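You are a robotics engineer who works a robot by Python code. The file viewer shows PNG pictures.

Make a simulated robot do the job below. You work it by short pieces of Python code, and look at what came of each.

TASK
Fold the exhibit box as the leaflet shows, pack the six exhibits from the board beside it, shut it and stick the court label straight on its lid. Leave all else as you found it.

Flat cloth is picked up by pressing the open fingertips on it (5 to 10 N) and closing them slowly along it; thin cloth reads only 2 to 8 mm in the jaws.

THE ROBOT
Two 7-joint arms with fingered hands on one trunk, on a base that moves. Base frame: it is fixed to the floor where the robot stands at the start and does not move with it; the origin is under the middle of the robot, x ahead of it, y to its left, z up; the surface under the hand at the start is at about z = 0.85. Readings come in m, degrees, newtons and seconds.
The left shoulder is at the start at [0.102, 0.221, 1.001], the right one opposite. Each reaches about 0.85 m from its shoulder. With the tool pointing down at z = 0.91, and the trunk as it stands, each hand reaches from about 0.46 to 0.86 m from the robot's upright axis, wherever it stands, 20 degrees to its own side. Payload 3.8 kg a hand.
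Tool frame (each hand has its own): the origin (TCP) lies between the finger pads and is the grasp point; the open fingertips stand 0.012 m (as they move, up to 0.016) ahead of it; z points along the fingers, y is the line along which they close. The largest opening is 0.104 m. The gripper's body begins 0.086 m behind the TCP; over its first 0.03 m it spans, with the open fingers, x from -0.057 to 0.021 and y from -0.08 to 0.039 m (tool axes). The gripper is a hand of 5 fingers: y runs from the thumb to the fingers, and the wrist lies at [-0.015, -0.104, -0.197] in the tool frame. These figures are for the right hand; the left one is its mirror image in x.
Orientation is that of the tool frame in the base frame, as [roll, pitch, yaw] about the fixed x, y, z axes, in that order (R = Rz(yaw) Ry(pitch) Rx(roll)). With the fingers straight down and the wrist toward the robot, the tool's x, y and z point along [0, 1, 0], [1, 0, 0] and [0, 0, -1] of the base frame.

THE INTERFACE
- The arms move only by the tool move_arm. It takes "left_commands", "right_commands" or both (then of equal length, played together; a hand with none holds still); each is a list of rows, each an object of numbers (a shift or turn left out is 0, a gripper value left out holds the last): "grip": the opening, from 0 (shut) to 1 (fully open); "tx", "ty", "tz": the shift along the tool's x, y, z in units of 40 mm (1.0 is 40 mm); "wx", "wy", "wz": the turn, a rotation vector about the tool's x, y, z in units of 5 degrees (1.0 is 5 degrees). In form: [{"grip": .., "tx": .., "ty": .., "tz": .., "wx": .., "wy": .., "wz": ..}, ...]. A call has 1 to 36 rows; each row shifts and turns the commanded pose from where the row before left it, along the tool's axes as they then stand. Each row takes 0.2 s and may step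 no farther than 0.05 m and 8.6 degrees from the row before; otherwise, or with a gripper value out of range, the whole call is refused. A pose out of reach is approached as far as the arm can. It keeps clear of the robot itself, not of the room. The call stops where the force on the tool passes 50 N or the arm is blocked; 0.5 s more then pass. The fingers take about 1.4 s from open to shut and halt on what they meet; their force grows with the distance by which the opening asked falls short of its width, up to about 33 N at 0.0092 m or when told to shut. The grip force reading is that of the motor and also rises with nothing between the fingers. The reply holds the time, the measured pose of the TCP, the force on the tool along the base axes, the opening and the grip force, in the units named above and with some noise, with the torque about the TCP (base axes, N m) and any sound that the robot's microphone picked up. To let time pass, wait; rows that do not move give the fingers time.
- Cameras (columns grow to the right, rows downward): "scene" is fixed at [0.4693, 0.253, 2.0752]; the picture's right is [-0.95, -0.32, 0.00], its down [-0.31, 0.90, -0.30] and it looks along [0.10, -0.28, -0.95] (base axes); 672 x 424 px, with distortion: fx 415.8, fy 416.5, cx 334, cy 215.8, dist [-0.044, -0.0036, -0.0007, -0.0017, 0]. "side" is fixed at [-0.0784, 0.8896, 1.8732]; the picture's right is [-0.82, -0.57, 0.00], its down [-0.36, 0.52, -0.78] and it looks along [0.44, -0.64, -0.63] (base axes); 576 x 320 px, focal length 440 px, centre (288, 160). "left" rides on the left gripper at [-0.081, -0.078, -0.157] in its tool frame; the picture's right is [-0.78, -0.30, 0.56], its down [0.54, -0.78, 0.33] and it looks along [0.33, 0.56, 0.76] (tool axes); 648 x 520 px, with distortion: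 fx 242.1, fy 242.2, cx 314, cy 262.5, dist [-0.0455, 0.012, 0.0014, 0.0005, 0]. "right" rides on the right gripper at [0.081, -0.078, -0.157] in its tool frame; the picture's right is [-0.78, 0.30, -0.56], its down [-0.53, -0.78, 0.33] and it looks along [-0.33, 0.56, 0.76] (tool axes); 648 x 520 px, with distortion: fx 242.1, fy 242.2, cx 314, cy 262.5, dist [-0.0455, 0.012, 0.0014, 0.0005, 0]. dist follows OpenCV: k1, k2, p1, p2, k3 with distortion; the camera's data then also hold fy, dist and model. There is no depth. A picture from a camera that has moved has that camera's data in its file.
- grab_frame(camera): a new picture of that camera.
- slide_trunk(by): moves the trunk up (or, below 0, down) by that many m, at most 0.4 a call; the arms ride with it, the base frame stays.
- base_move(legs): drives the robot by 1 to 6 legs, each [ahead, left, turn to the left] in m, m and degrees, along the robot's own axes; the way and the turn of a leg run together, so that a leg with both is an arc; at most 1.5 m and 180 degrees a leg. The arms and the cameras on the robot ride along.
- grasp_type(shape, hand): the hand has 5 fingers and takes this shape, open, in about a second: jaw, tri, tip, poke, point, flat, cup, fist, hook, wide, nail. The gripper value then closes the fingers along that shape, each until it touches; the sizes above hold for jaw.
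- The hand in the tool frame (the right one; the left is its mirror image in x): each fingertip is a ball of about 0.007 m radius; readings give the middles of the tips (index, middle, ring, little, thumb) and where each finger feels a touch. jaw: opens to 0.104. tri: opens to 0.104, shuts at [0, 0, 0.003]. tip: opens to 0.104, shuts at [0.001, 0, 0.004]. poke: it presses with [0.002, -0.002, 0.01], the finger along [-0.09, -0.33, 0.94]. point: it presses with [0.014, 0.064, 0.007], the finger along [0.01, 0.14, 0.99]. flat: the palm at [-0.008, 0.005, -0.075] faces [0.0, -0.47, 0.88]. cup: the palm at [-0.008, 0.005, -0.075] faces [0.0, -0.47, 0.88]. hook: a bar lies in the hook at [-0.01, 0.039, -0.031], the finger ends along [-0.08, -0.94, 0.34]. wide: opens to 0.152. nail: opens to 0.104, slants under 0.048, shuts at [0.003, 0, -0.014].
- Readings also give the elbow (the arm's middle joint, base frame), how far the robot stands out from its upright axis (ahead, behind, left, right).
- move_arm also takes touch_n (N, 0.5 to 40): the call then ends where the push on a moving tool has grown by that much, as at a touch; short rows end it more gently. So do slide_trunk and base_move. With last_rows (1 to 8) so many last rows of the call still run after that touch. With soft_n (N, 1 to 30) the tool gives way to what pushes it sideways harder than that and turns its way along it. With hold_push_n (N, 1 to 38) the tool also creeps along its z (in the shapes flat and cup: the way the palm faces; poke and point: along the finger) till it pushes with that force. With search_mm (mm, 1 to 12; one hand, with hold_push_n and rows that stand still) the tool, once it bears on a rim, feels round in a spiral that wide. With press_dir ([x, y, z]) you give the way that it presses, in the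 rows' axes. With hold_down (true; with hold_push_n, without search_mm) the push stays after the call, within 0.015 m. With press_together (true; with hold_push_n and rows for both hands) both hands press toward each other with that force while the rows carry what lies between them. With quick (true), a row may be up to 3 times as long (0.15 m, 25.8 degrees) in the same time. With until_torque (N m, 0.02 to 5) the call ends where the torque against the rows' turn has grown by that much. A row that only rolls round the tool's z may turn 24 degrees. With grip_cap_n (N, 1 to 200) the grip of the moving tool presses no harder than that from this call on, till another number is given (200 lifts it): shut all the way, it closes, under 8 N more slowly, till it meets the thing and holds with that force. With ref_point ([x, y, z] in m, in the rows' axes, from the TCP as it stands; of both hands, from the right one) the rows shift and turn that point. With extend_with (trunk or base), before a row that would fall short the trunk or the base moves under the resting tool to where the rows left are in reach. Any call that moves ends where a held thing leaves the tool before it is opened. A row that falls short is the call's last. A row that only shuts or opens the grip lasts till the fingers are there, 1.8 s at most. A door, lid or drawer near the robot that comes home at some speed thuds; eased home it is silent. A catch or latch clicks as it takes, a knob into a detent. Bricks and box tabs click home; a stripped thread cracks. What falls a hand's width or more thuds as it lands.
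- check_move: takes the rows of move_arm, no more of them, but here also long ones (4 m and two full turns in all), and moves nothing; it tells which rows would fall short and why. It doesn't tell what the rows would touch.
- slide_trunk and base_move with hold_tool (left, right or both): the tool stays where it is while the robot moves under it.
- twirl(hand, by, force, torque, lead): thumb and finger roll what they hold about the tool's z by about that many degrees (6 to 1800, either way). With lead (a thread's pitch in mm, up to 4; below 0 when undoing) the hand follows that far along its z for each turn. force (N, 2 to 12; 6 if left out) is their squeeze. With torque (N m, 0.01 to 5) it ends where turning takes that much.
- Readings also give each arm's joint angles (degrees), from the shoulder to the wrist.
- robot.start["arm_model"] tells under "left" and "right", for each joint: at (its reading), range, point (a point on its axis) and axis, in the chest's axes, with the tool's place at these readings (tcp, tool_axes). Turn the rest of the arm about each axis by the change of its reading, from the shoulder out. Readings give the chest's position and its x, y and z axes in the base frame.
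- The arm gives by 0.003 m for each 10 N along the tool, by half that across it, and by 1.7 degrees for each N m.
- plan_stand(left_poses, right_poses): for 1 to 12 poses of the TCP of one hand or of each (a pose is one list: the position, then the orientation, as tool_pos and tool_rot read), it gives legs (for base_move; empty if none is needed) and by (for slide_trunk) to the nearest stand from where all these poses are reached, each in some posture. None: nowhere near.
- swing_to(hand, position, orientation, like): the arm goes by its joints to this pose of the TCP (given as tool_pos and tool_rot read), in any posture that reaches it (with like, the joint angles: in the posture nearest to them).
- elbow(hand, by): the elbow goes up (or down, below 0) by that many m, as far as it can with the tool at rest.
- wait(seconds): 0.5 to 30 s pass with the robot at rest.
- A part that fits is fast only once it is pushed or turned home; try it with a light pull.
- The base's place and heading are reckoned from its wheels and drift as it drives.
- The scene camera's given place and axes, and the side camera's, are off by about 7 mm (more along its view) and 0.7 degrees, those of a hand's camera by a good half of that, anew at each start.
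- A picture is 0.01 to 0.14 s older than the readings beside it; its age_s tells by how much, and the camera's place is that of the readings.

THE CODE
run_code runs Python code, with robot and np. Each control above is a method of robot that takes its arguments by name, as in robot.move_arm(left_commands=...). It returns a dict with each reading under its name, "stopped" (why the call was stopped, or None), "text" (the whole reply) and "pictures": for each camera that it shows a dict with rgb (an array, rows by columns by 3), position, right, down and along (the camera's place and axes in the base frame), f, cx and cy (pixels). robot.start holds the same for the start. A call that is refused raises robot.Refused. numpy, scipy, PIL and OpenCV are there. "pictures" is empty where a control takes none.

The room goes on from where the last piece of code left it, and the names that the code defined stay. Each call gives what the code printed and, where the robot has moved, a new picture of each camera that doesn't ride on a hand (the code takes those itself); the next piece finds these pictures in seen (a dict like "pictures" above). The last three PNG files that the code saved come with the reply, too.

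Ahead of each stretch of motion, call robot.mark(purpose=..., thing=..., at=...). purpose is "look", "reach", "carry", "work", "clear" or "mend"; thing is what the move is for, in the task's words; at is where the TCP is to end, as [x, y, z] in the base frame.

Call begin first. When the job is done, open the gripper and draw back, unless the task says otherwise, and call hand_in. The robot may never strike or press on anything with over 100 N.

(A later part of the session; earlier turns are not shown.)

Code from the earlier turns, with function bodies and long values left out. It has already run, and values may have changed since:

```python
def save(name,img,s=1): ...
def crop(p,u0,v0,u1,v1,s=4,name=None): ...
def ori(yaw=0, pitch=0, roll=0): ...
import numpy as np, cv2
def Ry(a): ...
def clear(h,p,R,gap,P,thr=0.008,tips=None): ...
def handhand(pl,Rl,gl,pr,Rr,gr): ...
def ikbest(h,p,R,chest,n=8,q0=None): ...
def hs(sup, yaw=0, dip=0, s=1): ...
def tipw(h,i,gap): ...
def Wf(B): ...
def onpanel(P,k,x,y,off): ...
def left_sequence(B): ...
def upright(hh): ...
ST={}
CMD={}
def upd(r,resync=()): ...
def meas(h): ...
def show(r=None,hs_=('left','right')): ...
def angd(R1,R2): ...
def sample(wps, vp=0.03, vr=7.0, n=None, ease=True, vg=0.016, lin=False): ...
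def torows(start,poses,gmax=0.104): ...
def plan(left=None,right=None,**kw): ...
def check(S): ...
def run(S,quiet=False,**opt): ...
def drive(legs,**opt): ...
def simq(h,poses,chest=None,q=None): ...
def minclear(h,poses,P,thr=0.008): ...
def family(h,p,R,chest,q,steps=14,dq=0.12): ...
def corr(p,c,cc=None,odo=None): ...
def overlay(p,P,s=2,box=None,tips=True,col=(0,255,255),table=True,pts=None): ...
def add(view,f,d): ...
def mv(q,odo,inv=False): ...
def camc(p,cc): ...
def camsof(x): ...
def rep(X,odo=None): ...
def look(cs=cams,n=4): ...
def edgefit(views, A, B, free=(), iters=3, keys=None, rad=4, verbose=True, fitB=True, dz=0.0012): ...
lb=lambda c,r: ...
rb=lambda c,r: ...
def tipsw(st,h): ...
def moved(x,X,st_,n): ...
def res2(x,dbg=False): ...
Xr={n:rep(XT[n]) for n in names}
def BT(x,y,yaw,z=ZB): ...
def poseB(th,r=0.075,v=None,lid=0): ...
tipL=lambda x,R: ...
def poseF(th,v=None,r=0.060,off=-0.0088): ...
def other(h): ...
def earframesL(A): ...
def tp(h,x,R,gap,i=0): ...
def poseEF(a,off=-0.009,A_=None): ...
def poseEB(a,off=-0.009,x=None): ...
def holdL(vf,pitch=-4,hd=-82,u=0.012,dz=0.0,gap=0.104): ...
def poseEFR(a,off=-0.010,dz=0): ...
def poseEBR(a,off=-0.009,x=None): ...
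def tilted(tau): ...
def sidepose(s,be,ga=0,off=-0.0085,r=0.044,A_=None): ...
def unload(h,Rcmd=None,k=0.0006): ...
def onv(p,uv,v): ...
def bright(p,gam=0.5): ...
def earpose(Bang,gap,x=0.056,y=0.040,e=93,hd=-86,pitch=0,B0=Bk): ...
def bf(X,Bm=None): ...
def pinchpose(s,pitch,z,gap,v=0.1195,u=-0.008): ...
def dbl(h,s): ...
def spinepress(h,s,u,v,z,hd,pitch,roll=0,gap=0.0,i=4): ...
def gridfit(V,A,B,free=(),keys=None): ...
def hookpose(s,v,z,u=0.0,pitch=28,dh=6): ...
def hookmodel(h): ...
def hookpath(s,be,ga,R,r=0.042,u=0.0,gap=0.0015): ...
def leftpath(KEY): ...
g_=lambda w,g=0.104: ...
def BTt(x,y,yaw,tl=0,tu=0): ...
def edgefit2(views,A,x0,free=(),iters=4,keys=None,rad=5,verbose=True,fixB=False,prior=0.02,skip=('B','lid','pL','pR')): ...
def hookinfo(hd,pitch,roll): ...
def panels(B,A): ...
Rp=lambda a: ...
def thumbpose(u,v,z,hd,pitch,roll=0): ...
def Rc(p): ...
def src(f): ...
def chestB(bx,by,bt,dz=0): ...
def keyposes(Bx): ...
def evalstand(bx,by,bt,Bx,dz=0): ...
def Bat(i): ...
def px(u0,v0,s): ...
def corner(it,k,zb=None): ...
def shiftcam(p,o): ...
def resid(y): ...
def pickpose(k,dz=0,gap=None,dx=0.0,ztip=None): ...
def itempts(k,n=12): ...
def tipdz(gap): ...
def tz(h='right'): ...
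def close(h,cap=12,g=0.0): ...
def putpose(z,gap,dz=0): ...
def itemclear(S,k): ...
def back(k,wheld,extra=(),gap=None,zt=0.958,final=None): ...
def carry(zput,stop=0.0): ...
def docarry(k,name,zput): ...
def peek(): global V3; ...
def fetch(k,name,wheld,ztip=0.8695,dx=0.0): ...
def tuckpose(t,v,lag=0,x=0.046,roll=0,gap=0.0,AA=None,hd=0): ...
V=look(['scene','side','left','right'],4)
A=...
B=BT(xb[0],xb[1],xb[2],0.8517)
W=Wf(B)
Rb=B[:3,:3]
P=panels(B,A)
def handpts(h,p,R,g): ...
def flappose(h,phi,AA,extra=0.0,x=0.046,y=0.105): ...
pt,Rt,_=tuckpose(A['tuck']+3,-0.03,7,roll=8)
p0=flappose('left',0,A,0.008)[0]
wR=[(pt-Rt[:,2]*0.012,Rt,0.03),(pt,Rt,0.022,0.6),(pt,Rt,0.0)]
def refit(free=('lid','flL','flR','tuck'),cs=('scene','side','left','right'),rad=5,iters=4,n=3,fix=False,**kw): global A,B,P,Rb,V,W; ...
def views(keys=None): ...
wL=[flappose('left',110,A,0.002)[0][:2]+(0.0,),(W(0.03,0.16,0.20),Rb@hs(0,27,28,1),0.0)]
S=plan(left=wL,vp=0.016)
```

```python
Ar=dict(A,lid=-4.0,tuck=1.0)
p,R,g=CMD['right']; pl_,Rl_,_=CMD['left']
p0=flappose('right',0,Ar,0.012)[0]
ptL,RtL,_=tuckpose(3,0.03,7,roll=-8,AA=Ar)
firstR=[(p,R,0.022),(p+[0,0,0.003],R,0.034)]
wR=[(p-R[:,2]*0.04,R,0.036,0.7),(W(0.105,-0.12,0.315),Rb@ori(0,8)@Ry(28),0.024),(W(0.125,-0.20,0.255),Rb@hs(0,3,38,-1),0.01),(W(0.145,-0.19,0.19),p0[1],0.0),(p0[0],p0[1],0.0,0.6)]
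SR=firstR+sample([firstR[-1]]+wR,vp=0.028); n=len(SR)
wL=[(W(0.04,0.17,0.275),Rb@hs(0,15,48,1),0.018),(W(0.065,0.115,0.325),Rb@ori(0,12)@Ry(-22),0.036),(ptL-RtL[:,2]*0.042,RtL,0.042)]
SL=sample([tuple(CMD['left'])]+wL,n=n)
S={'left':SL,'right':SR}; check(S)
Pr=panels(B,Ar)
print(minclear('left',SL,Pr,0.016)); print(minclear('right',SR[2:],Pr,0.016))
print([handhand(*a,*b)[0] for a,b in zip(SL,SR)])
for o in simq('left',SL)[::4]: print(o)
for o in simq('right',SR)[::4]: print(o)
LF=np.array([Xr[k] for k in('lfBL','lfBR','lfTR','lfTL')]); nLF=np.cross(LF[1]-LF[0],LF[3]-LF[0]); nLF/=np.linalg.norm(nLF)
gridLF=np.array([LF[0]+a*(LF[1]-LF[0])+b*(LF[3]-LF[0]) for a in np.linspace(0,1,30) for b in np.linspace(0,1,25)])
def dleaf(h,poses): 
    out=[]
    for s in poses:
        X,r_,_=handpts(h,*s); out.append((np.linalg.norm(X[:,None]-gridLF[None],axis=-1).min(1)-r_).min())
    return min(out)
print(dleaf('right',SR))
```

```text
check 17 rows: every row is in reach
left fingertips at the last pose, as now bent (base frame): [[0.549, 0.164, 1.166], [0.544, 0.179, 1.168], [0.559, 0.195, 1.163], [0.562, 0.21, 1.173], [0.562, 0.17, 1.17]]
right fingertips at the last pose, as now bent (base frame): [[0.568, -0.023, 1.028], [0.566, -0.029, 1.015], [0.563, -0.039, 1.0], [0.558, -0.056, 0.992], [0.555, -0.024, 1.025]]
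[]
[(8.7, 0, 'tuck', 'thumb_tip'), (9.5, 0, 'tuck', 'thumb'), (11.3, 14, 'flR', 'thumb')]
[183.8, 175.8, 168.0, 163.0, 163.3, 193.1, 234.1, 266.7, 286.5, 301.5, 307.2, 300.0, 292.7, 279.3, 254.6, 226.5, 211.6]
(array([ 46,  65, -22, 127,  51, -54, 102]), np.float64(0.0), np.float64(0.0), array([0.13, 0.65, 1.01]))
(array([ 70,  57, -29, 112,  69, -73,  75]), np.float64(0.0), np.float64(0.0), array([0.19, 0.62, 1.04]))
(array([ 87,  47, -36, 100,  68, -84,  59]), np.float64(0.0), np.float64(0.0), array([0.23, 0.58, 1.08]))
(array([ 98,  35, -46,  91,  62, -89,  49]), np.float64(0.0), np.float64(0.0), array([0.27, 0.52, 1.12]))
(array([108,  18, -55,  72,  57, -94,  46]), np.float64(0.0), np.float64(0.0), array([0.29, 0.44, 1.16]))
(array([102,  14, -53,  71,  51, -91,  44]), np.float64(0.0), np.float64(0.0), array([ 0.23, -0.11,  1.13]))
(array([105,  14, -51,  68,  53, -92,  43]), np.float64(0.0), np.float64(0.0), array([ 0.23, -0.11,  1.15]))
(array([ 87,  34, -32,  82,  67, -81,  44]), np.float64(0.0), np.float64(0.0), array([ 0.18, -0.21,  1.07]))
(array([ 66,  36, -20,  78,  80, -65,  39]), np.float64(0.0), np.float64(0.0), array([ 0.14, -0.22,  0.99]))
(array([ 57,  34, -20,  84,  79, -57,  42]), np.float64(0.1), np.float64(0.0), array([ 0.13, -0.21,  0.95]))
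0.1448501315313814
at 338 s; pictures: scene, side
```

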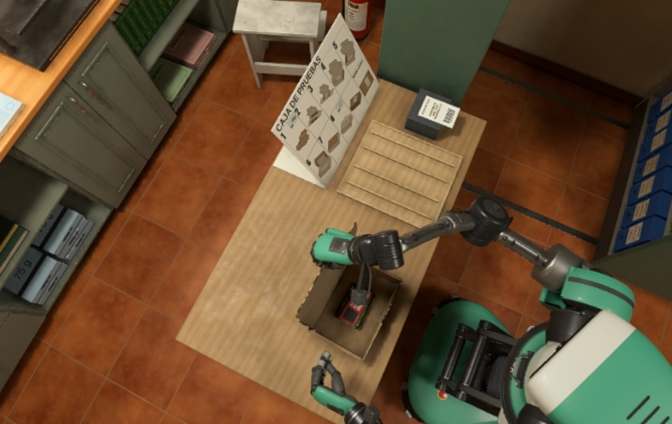

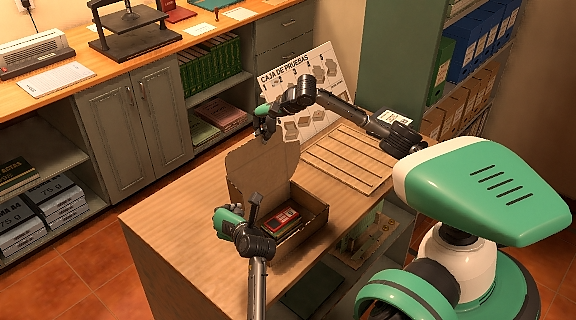

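```python
refit(rad=6,iters=4,n=1)
def swapplan():
    Ar=dict(A,lid=-4.0,tuck=1.0)
    p,R,g=CMD['right']
    p0=flappose('right',0,Ar,0.02)[0]
    ptL,RtL,_=tuckpose(3,0.03,7,roll=-8,AA=Ar)
    firstR=[(p,R,0.022),(p+[0,0,0.003],R,0.034)]
    wR=[(p-R[:,2]*0.04,R,0.036,0.7),(W(0.105,-0.12,0.315),Rb@ori(0,8)@Ry(28),0.024),(W(0.128,-0.205,0.255),Rb@hs(0,3,38,-1),0.01),(W(0.15,-0.195,0.19),p0[1],0.0),(p0[0],p0[1],0.0,0.6)]
    SR=firstR+sample([firstR[-1]]+wR,vp=0.028); n=len(SR)
    wL=[(W(0.035,0.175,0.275),Rb@hs(0,15,48,1),0.018),(W(0.06,0.115,0.33),Rb@ori(0,12)@Ry(-22),0.036),(ptL-RtL[:,2]*0.044,RtL,0.042)]
    SL=sample([tuple(CMD['left'])]+wL,n=n)
    Pr=panels(B,Ar)
    print(minclear('left',SL,Pr,0.016)); print(minclear('right',SR[2:],Pr,0.016))
    return {'left':SL,'right':SR},ptL
S,ptL=swapplan()
robot.mark(purpose='reach',thing="exhibit box lid's tuck and right flap",at=[float(x) for x in ptL])
r=run(S,grip_cap_n=10)
refit(lid=-4,tuck=1,rad=7,iters=5); views()
```

```text
fit [0.4548, 0.144, -9.4868] {'lid': -6.1, 'flL': 85.4, 'flR': 0.7, 'tuck': 3.1} n 511 med 0.93
[]
[(11.0, 0, 'tuck', 'thumb_tip'), (11.7, 0, 'tuck', 'thumb')]
t 342.6 stopped: None
  left [0.5557, 0.1642, 1.1689] [175.7, 8.2, 79.8] err [-0.   0.  -0.3] 0.3 F [0.9, 0.6, -0.2] T [-0.02, 0.0, -0.01] gap 0.0144 0.0 q [107  17 -53  70  57 -93  42] el [0.2856, 0.436, 1.1532]
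  right [0.5647, -0.032, 1.024] [-179.7, -65.1, 75.2] err [-2.6  2.  -1.2] 0.2 F [0.9, 0.1, 0.1] T [0.01, 0.0, 0.04] gap 0.0 10.3 q [ 56  35 -20  86  76 -55  46] el [0.121, -0.2138, 0.955]
   left joints allow a turn about the tool's z of : [80.0, -60.0]
   right joints allow a turn about the tool's z of : [100.0, -80.0]
fit [0.4569, 0.1459, -10.1013] {'lid': -4.5, 'flL': 85.1, 'flR': -1.4, 'tuck': 1.4} n 509 med 0.76
at 343 s; pictures: scene, side, a.png, b.png
```

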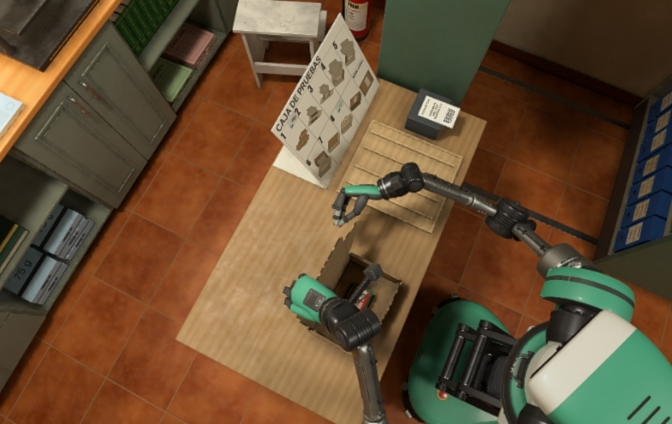

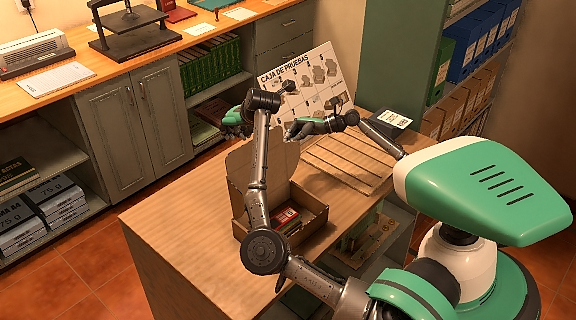

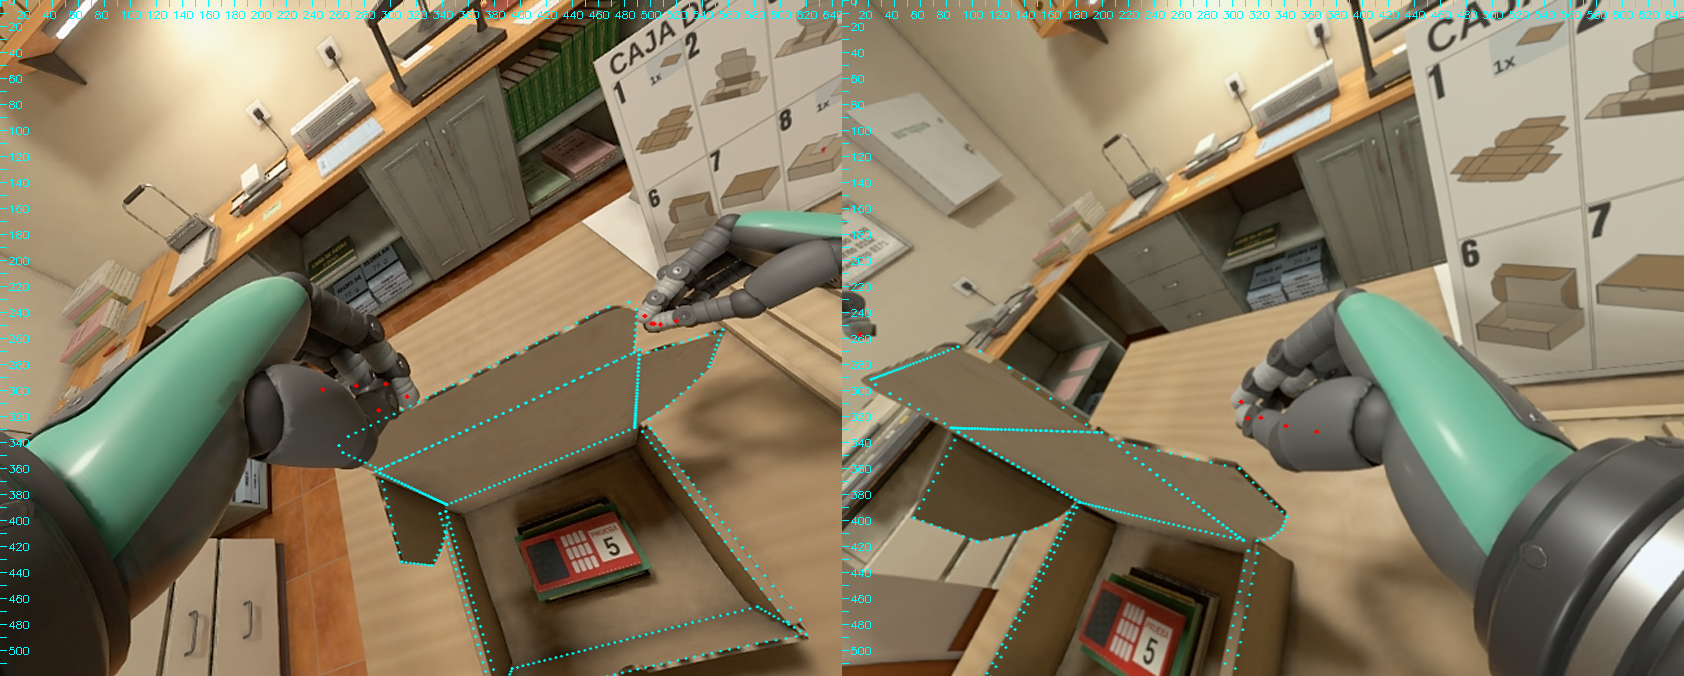

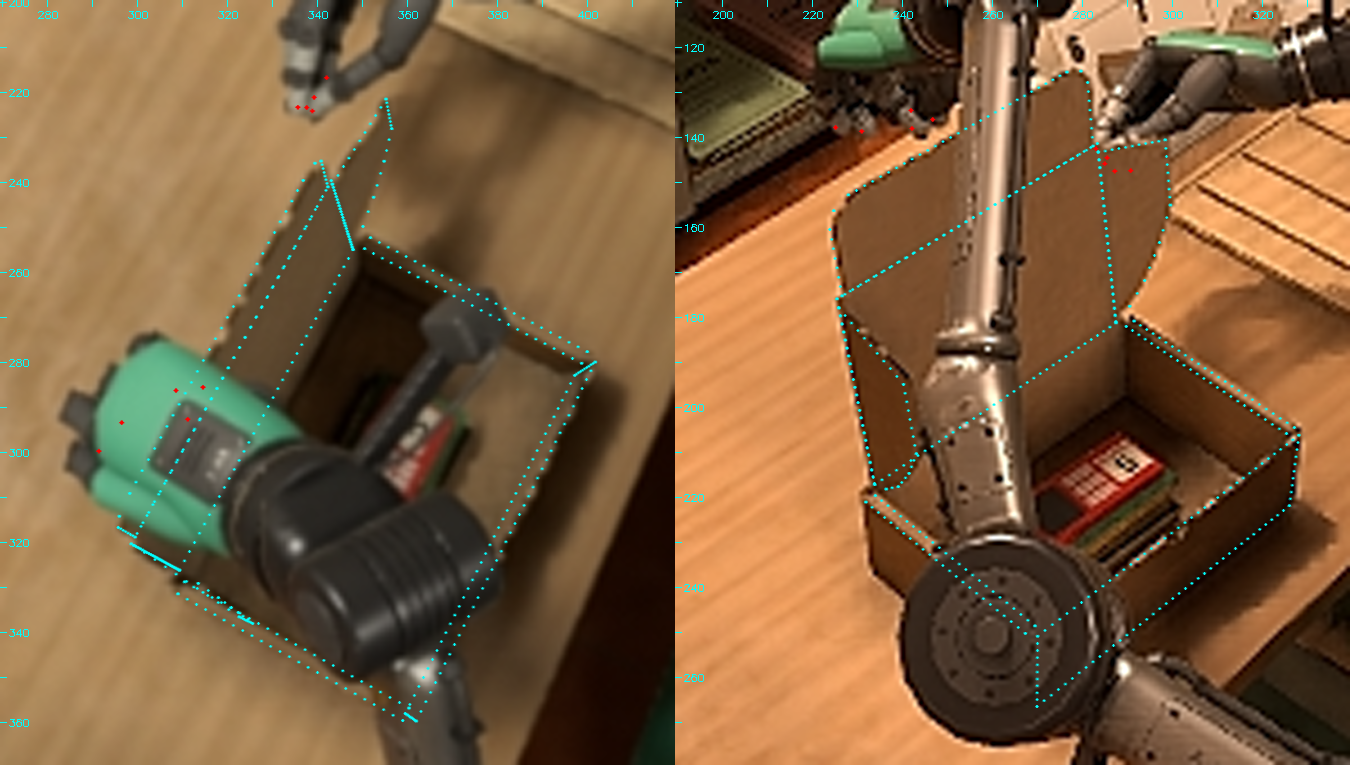

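```python
print(ST['left_fingertips'],ST['right_fingertips'],ST.get('left_touch'))
print(ST['text'])
V=look(['left'],2); save('a.png',crop(bright(V['left'],0.6),180,190,380,390,5))
```

```text
[[-0.0058, 0.0005, -0.0021], [0.0107, -0.0005, -0.0076], [0.0279, 0.0273, 0.0005], [0.0436, 0.0296, -0.013], [0.0013, 0.011, -0.0082]] [[0.0057, 0.0041, 0.0032], [-0.011, 0.0021, 0.004], [-0.0274, 0.0039, -0.0003], [-0.0427, 0.0057, -0.0117], [-0.0012, -0.0034, 0.002]] None
time_s: 342.6
left_tool_pos: [0.5557, 0.1642, 1.1689]
left_tool_rot: [175.7, 8.2, 79.8]
left_force: [0.9, 0.6, -0.2]
left_ft_torque: [-0.02, 0.0, -0.01]
left_finger_gap: 0.0144
left_gripper_force: 0.0
left_shape: jaw
left_fingertips: [[-0.0058, 0.0005, -0.0021], [0.0107, -0.0005, -0.0076], [0.0279, 0.0273, 0.0005], [0.0436, 0.0296, -0.013], [0.0013, 0.011, -0.0082]]
left_joint angles: [107.2, 17.1, -53.4, 70.1, 56.6, -93.0, 42.4]
left_elbow: [0.2856, 0.436, 1.1532]
right_tool_pos: [0.5647, -0.032, 1.024]
right_tool_rot: [-179.7, -65.1, 75.2]
right_force: [0.9, 0.1, 0.1]
right_ft_torque: [0.01, 0.0, 0.04]
right_finger_gap: 0.0
right_gripper_force: 10.3
right_shape: jaw
right_fingertips: [[0.0057, 0.0041, 0.0032], [-0.011, 0.0021, 0.004], [-0.0274, 0.0039, -0.0003], [-0.0427, 0.0057, -0.0117], [-0.0012, -0.0034, 0.002]]
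right_joint angles: [56.5, 34.6, -20.4, 85.7, 76.0, -55.2, 46.1]
right_elbow: [0.121, -0.2138, 0.955]
left joints allow a turn about the tool's z of: [80.0, -60.0]
right joints allow a turn about the tool's z of: [100.0, -80.0]
trunk travel left (down, up): [-0.188, 0.269]
robot x, y, heading: [-0.0902, 0.1942, -6.9]
stands out: [0.718, 0.389, 0.365, 0.452]
chest position: [-0.0659, 0.1907, 1.113]
chest axes: [[0.9752, -0.116, -0.1883], [0.1181, 0.993, 0.0], [0.187, -0.0222, 0.9821]]
at 345 s; pictures: a.png
```

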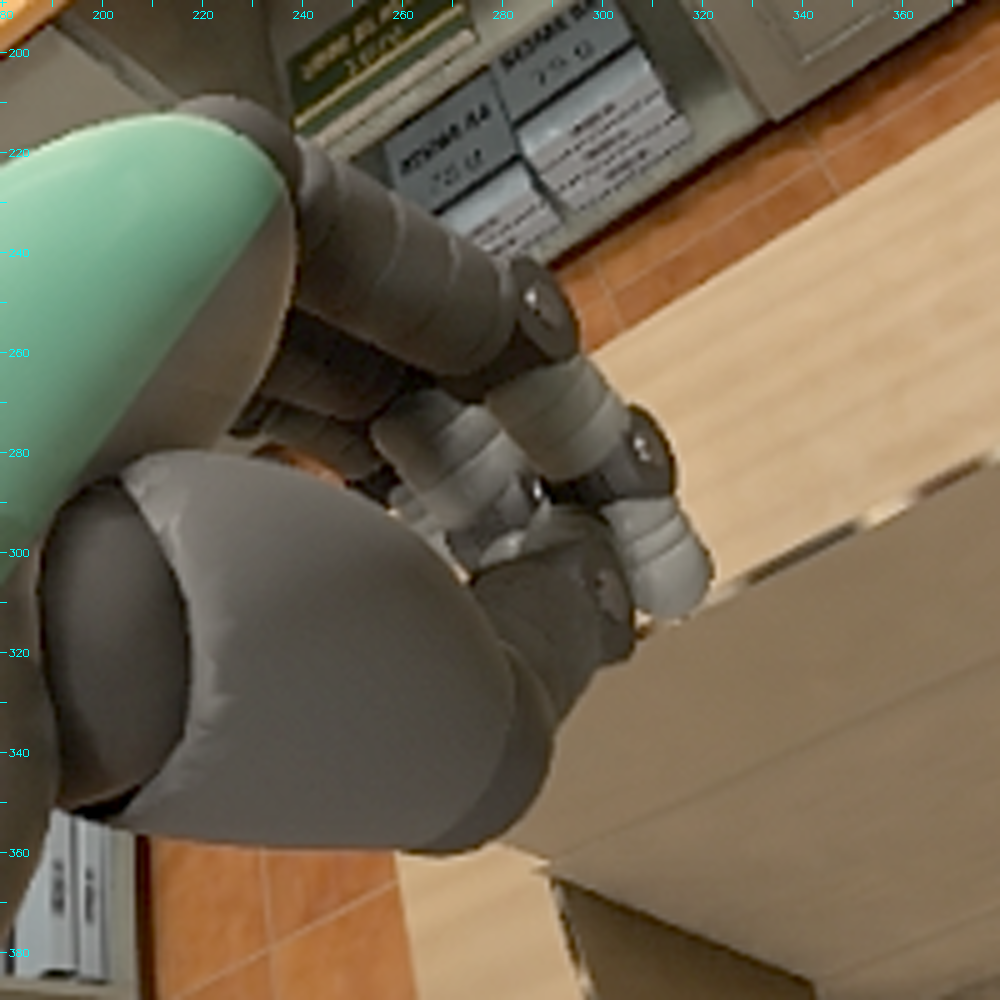

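```python
robot.mark(purpose='mend',thing='left hand (thumb caught between the fingers)',at=[float(x) for x in CMD['left'][0]])
r=robot.move_arm(left_commands=[dict(grip=0.85)],grip_cap_n=200); CMD['left'][2]=0.85*0.104; ST.clear(); upd(r); show(r,('left',)); print(ST['left_fingertips'],ST['right_fingertips'])
```

```text
t 346.3 stopped: None
  left [0.5556, 0.1642, 1.1692] [175.7, 7.9, 79.8] err [-0.1  0.  -0. ] 0.2 F [-0.3, 0.9, 0.3] T [0.0, 0.04, 0.03] gap 0.0894 0.0 q [108  18 -55  70  58 -93  43] el [0.2834, 0.4373, 1.1608]
   left_mean force : [0.07, 0.0, -0.04]
   right_mean force : [-0.17, 0.02, 0.01]
   left joints allow a turn about the tool's z of : [80.0, -60.0]
[[-0.0062, 0.0503, 0.0042], [0.0105, 0.0507, 0.0032], [0.028, 0.0514, 0.0], [0.043, 0.0513, -0.0154], [-0.0002, -0.0522, 0.0033]] [[0.0057, 0.0041, 0.0032], [-0.011, 0.0021, 0.004], [-0.0274, 0.0039, -0.0003], [-0.0427, 0.0057, -0.0117], [-0.0012, -0.0034, 0.002]]
at 346 s; pictures: scene, side
```

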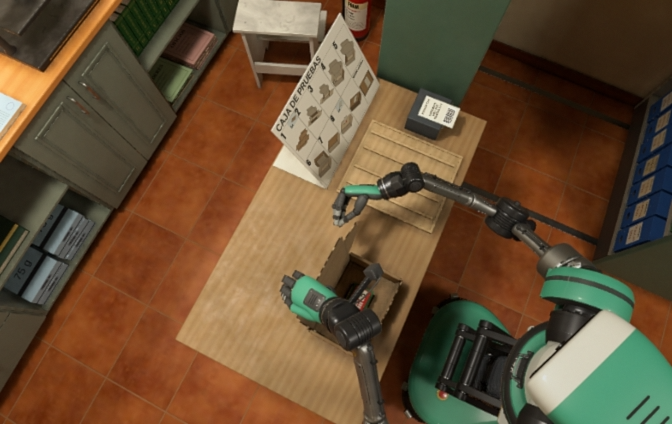

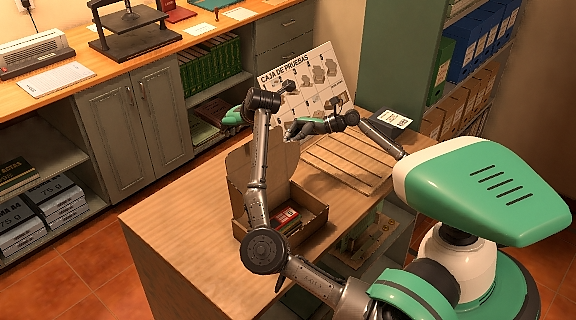

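```python
refit(rad=4,iters=3,n=2)
ptL,RtL,_=tuckpose(A['tuck']+3,0.025,7,roll=-8)
p0=flappose('right',0,A,0.008)[0]
wL=[(ptL-RtL[:,2]*0.02,RtL,0.045),(ptL,RtL,0.022,0.6),(ptL,RtL,0.0)]
S=plan(left=wL,right=[(p0[0],p0[1],0.004)],vp=0.02,vg=0.014)
S['right']=[(a,b,0.004) for a,b,c in S['right']]
robot.mark(purpose='reach',thing="exhibit box lid's tuck and right flap",at=[float(x) for x in ptL])
r=run(S,grip_cap_n=16); print(tz('left'),ST['right_fingertips'])
refit(lid=A['lid']+1.5,rad=5,iters=4,n=1)
if not r['stopped'] and ST['left_gripper_force']>8:
    wR=[flappose('right',phi,A)[0] for phi in (0,20,45,70,90,110,124,137)]
    S=plan(right=wR,vp=0.011)
    print([c for c in minclear('right',S['right'],P,0.012) if c[2]!='flR'])
    robot.mark(purpose='work',thing="exhibit box lid's right flap (fold)",at=[float(x) for x in wR[-1][0]])
    r=run(S); print(tz('right')); show(hs_=('left',))
    refit(flR=130,rad=7,iters=5,n=1); views()
```

```text
fit [0.4572, 0.1462, -10.1107] {'lid': -4.3, 'flL': 85.8, 'flR': -1.3, 'tuck': 1.1} n 509 med 0.75
t 349.1 stopped: None
  left [0.5606, 0.1544, 1.1253] [175.1, 7.7, 78.9] err [ 0.9  0.6 -0.4] 0.4 F [-0.3, 0.8, 0.6] T [0.05, -0.02, -0.19] gap 0.0 16.0 q [103  19 -56  75  56 -89  45] el [0.2907, 0.4438, 1.1343]
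  right [0.5553, -0.028, 1.025] [-179.7, -64.9, 74.8] err [-1.2  3.  -1.2] 0.2 F [0.0, -0.3, -0.1] T [0.0, -0.02, -0.04] gap 0.0037 0.0 q [ 55  37 -21  89  76 -54  49] el [0.1126, -0.2237, 0.9519]
   left_touch : [[-0.0063, -0.0002, 0.0031], [0.0104, -0.0003, 0.0032], [0.0277, -0.0005, 0.0], [0.043, 0.0013, -0.0125], [0.0, -0.0031, 0.0039]]
   left joints allow a turn about the tool's z of : [80.0, -70.0]
   right joints allow a turn about the tool's z of : [110.0, -90.0]
[[0.5594, 0.1479, 1.1231], [0.5625, 0.1641, 1.1207], [0.5654, 0.1814, 1.1215], [0.5694, 0.1978, 1.132], [0.5578, 0.1544, 1.1212]] [[0.0061, 0.0095, 0.0047], [-0.0109, 0.0091, 0.0037], [-0.0267, 0.0104, 0.0006], [-0.0422, 0.0104, -0.0129], [-0.0002, -0.0106, 0.0032]]
fit [0.458, 0.1462, -10.0253] {'lid': -3.3, 'flL': 86.1, 'flR': 0.7, 'tuck': 1.2} n 513 med 0.98
[]
t 352.3 stopped: None
  right [0.4872, 0.0504, 1.0333] [179.2, -70.3, 45.6] err [-3.  -0.4 -0.8] 0.4 F [-3.1, -3.0, 0.4] T [0.01, -0.03, -0.07] gap 0.0026 0.0 q [ 39  28 -26 127   9 -67 108] el [0.0775, -0.1767, 0.8856]
   left_touch : [[-0.0059, -0.0006, 0.0023], [0.0108, -0.0004, 0.0027], [0.0281, 0.0012, 0.0001], [0.0434, 0.0034, -0.0129], [0.0014, -0.0027, 0.0031]]
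   right_touch : [[0.0098, 0.0088, 0.0116], None, None, None, None]
   right joints allow a turn about the tool's z of : [90.0, -360.0]
[[0.5035, 0.0542, 1.0387], None, None, None, None]
t 352.3 stopped: None
  left [0.5614, 0.1565, 1.1263] [175.1, 7.7, 79.1] err [1.7 2.7 0.6] 0.3 F [0.8, 4.7, 0.5] T [0.03, 0.04, -0.23] gap 0.0 16.1 q [103  19 -56  75  56 -89  45] el [0.287, 0.4455, 1.1332]
   left_touch : [[-0.0059, -0.0006, 0.0023], [0.0108, -0.0004, 0.0027], [0.0281, 0.0012, 0.0001], [0.0434, 0.0034, -0.0129], [0.0014, -0.0027, 0.0031]]
   right_touch : [[0.0098, 0.0088, 0.0116], None, None, None, None]
   right joints allow a turn about the tool's z of : [90.0, -360.0]
fit [0.4483, 0.1541, -11.0944] {'lid': -5.7, 'flL': 83.9, 'flR': 127.6, 'tuck': -1.2} n 430 med 0.95
at 352 s; pictures: scene, side, a.png, b.png
```

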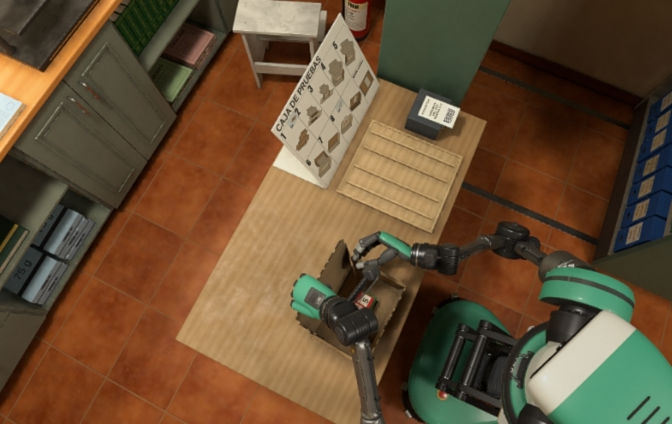

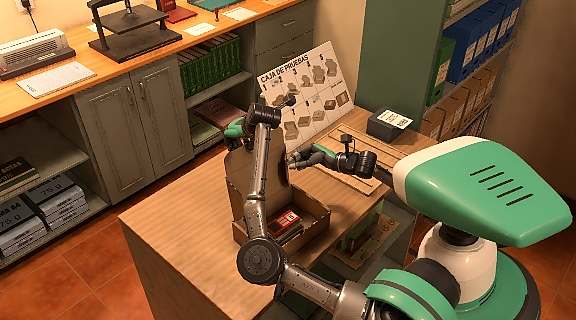

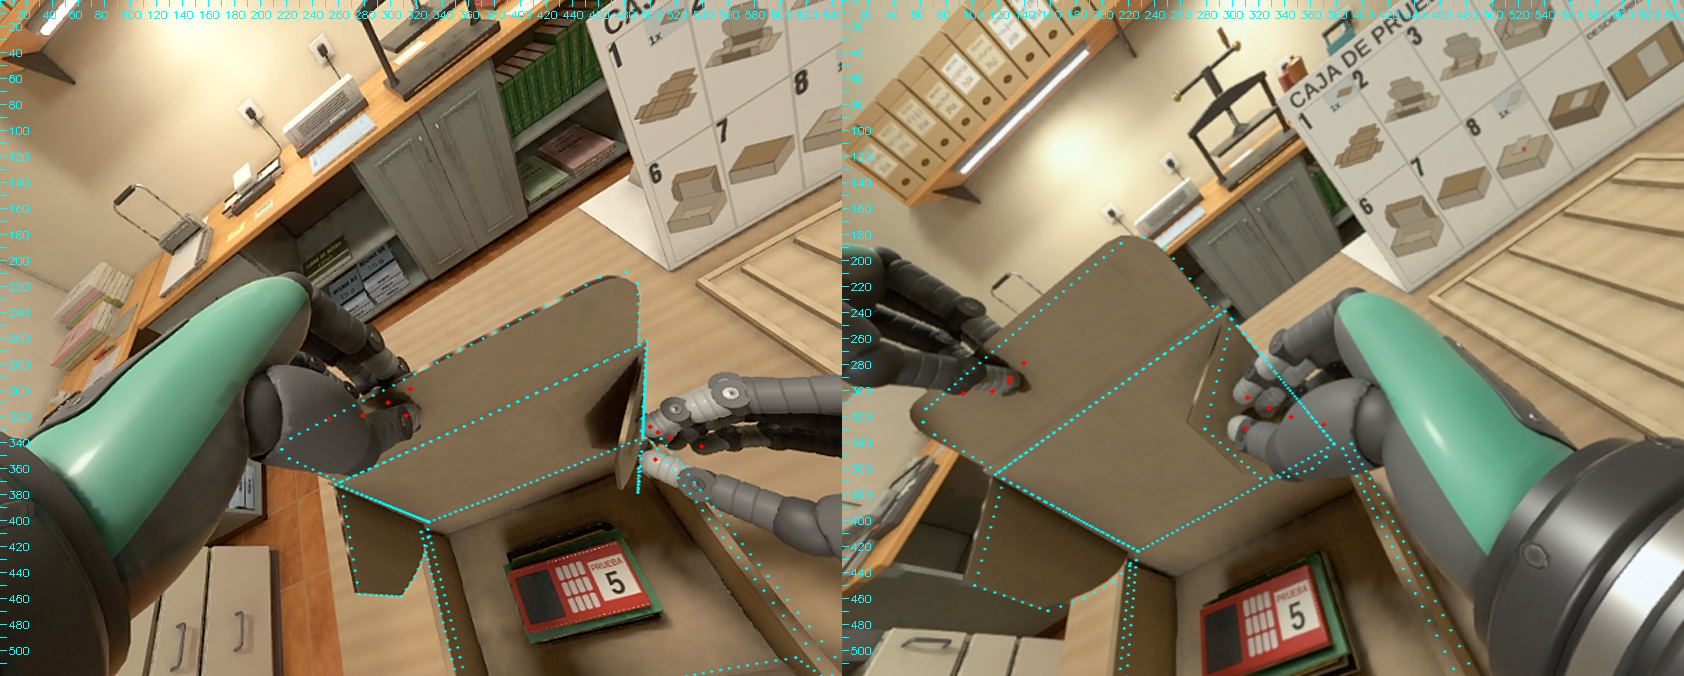

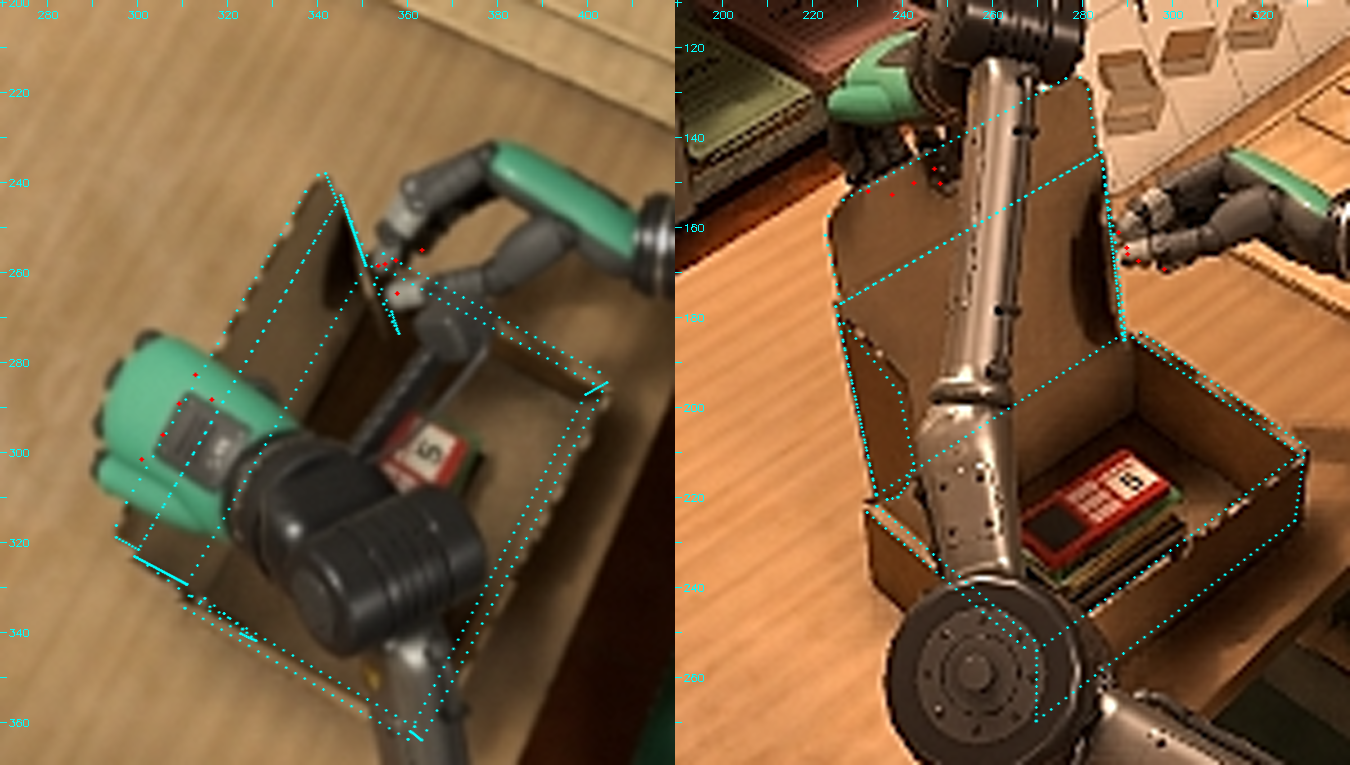

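```python
wR=[flappose('right',112,A,0.002)[0],(W(0.04,-0.15,0.175),Rb@hs(0,20,26,-1),0.004),(W(0.075,-0.185,0.14),Rb@hs(0,10,32,-1),0.004)]
S=plan(right=wR,vp=0.018)
print([c for c in minclear('right',S['right'],panels(B,dict(A,flR=88)),0.012) if c[1]>2])
robot.mark(purpose='clear',thing="exhibit box lid's right flap",at=[float(x) for x in wR[-1][0]])
r=run(S); show(hs_=('left',))
refit(flR=95,rad=8,iters=6,n=1); views()
M=P['tuck'][0]; p_,R_=meas('left'); print((p_+R_@[0,0,0.003]-M[:3,3])@M[:3,:3])
```

```text
[]
t 354.4 stopped: None
  right [0.4846, -0.0391, 0.9902] [179.8, -57.9, 69.4] err [-1.7  2.8 -1.5] 0.4 F [-0.1, -0.1, 0.0] T [0.01, -0.02, 0.01] gap 0.0028 0.2 q [ 40  49 -17 111  65 -53  65] el [0.0395, -0.2598, 0.9469]
   left_touch : [[-0.0073, 0.0007, 0.0029], [0.0107, 0.0004, 0.0025], [0.0283, 0.0009, 0.0002], [0.042, 0.0026, -0.0135], [0.0002, -0.0029, 0.0034]]
   right joints allow a turn about the tool's z of : [140.0, -190.0]
t 354.4 stopped: None
  left [0.5605, 0.1539, 1.1246] [175.1, 7.9, 79.1] err [ 0.8  0.1 -1.1] 0.1 F [0.3, 0.1, 0.6] T [-0.05, 0.03, -0.12] gap 0.0 16.0 q [103  19 -56  75  56 -89  45] el [0.2881, 0.4448, 1.1321]
   left_touch : [[-0.0073, 0.0007, 0.0029], [0.0107, 0.0004, 0.0025], [0.0283, 0.0009, 0.0002], [0.042, 0.0026, -0.0135], [0.0002, -0.0029, 0.0034]]
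   right joints allow a turn about the tool's z of : [140.0, -190.0]
fit [0.4475, 0.1477, -9.8441] {'lid': -6.2, 'flL': 85.9, 'flR': 90.4, 'tuck': 0.7} n 510 med 0.74
[ 0.0460461   0.02506392 -0.00160473]
at 354 s; pictures: scene, side, a.png, b.png
```

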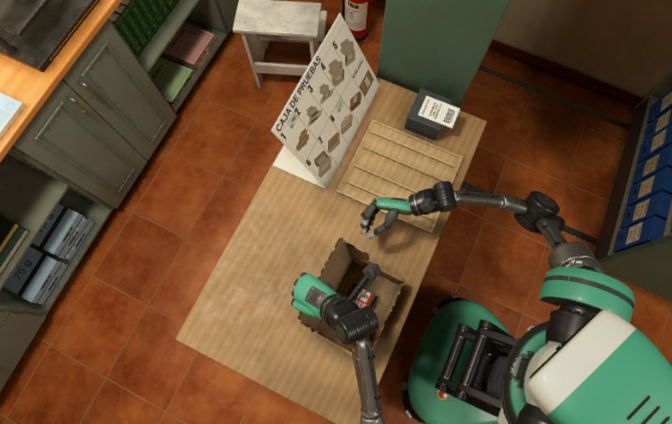

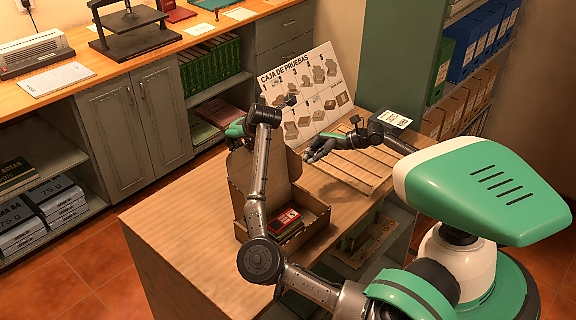

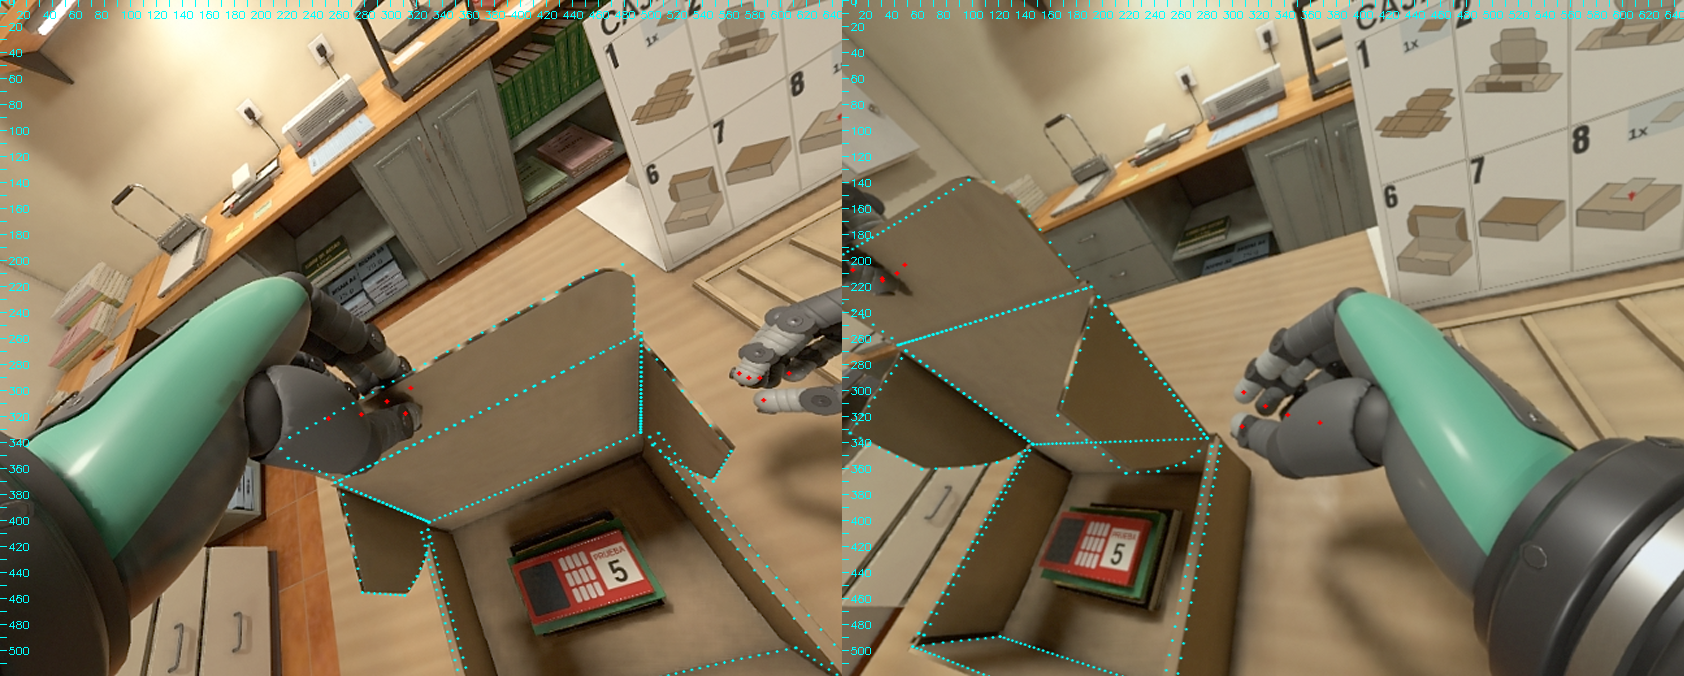

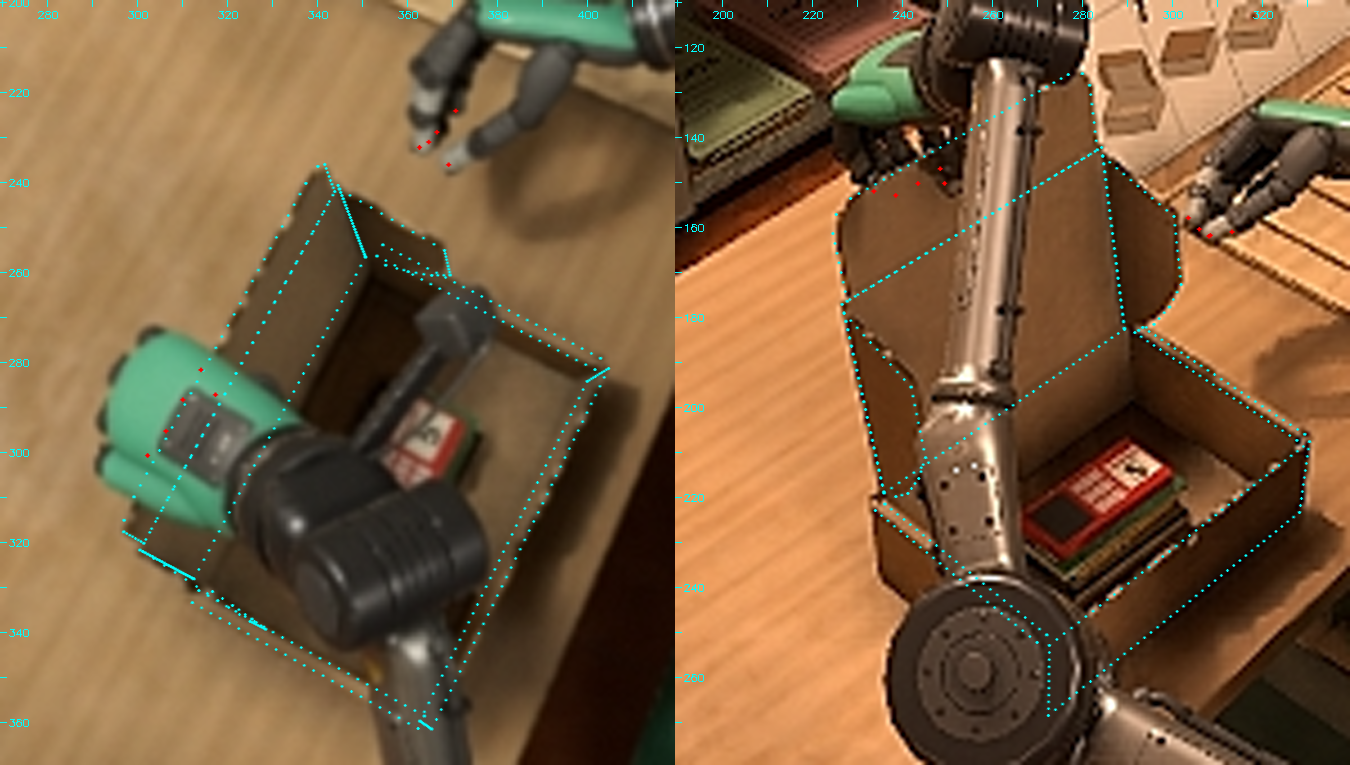

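```python
def foldpath():
    out=[]
    for t,lag,lid in [(5,12,A['lid']),(15,17,-6.5),(30,17,-7),(45,15,-8),(60,11,-9),(75,6,-10),(88,2,-11),(100,-2,-12)]:
        AA=dict(A,lid=lid); out.append((tuckpose(t,0.025,lag,roll=-8,AA=AA),dict(AA,tuck=t)))
    return out
FP=foldpath()
for ps,AA in FP:
    print(AA['tuck'],np.round(bf(ps[0]),3),[c for c in clear('left',*ps[:2],0.003,panels(B,AA),0.02) if c[1]!='tuck'],handhand(*ps,*CMD['right']))
S=plan(left=[f[0] for f in FP],vp=0.012,vr=6); check(S)
for o in simq('left',S['left'])[::2]: print(o)
```

```text
5 [0.105 0.025 0.273] [] (213.9, 'cam', 'cam')
15 [0.097 0.025 0.273] [] (197.9, 'cam', 'cam')
30 [0.087 0.025 0.269] [] (189.6, 'cam', 'cam')
45 [0.079 0.025 0.263] [] (189.4, 'cam', 'cam')
60 [0.073 0.025 0.255] [] (194.9, 'cam', 'cam')
75 [0.069 0.025 0.245] [] (204.5, 'cam', 'cam')
88 [0.068 0.025 0.235] [] (202.6, 'thumb_tip', 'index_tip')
100 [0.069 0.025 0.225] [] (193.6, 'cam', 'thumb_tip')
check 15 rows: every row is in reach
left fingertips at the last pose, as now bent (base frame): [[0.523, 0.153, 1.081], [0.528, 0.171, 1.081], [0.53, 0.188, 1.081], [0.522, 0.205, 1.084], [0.522, 0.161, 1.068]]
(array([102,  21, -57,  79,  54, -88,  47]), np.float64(0.0), np.float64(0.0), array([0.29, 0.45, 1.13]))
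(array([ 98,  27, -58,  93,  46, -83,  53]), np.float64(0.0), np.float64(0.0), array([0.28, 0.48, 1.11]))
(array([ 94,  32, -59, 104,  35, -77,  60]), np.float64(0.0), np.float64(0.0), array([0.27, 0.51, 1.09]))
(array([ 89,  37, -62, 114,  20, -72,  67]), np.float64(0.0), np.float64(0.0), array([0.26, 0.53, 1.07]))
(array([ 83,  40, -65, 120,   2, -67,  75]), np.float64(0.0), np.float64(0.0), array([0.25, 0.54, 1.04]))
(array([ 76,  42, -68, 122, -20, -63,  84]), np.float64(0.0), np.float64(0.0), array([0.24, 0.55, 1.02]))
(array([ 69,  42, -71, 119, -44, -61,  95]), np.float64(0.0), np.float64(0.0), array([0.23, 0.55, 0.99]))
(array([ 67,  41, -73, 115, -59, -61, 104]), np.float64(0.0), np.float64(0.0), array([0.22, 0.55, 0.98]))
at 354 s; pictures: scene, side
```

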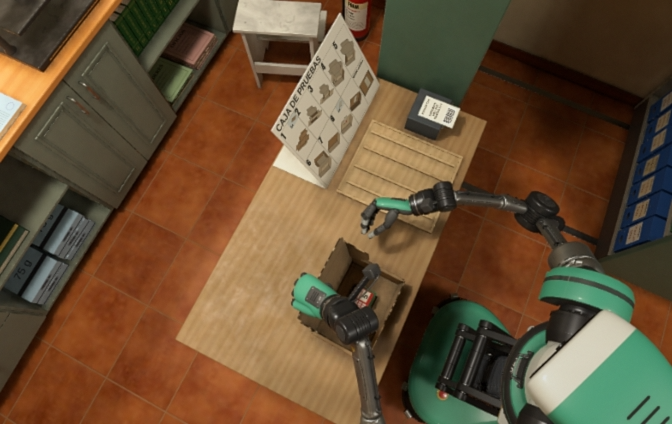

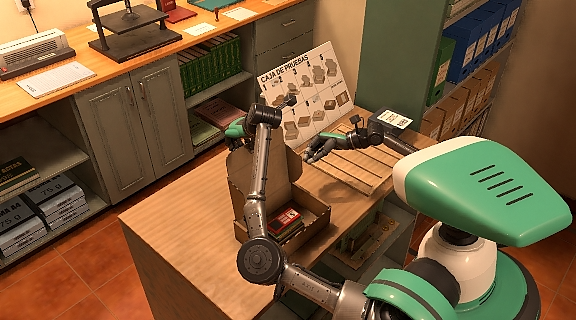

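```python
wL=[f[0] for f in FP]
S1=plan(left=wL,vp=0.012,vr=6)['left']
e1=tuckpose(78,0.025,0,roll=-8,AA=dict(A,lid=-9)); e2=tuckpose(58,0.025,0,x=0.055,roll=-8,AA=dict(A,lid=-6))
S2=sample([S1[-1],e1[:2]+(0.02,),e2[:2]+(0.056,)],vp=0.012,vr=7,vg=0.013)
S={'left':S1+[S1[-1]]+S2}
robot.mark(purpose='work',thing="exhibit box lid's tuck (fold)",at=[float(x) for x in S1[-1][0]])
r=run(S,grip_cap_n=28); print(tz('left'))
refit(tuck=56,lid=-5,rad=9,iters=7,n=2); views()
```

```text
t 359.5 stopped: None
  left [0.5091, 0.1641, 1.1142] [129.5, 5.1, 74.0] err [0.1 1.3 0.8] 0.1 F [0.0, 0.4, 0.1] T [0.01, 0.03, -0.01] gap 0.0488 0.1 q [ 83  40 -62 123   7 -71  72] el [0.248, 0.5459, 1.0436]
   left joints allow a turn about the tool's z of : [240.0, -60.0]
[]
fit [0.4522, 0.1364, -1.8116] {'lid': -4.2, 'flL': 86.7, 'flR': 90.1, 'tuck': 57.2} n 451 med 0.75
at 360 s; pictures: scene, side, a.png, b.png
```

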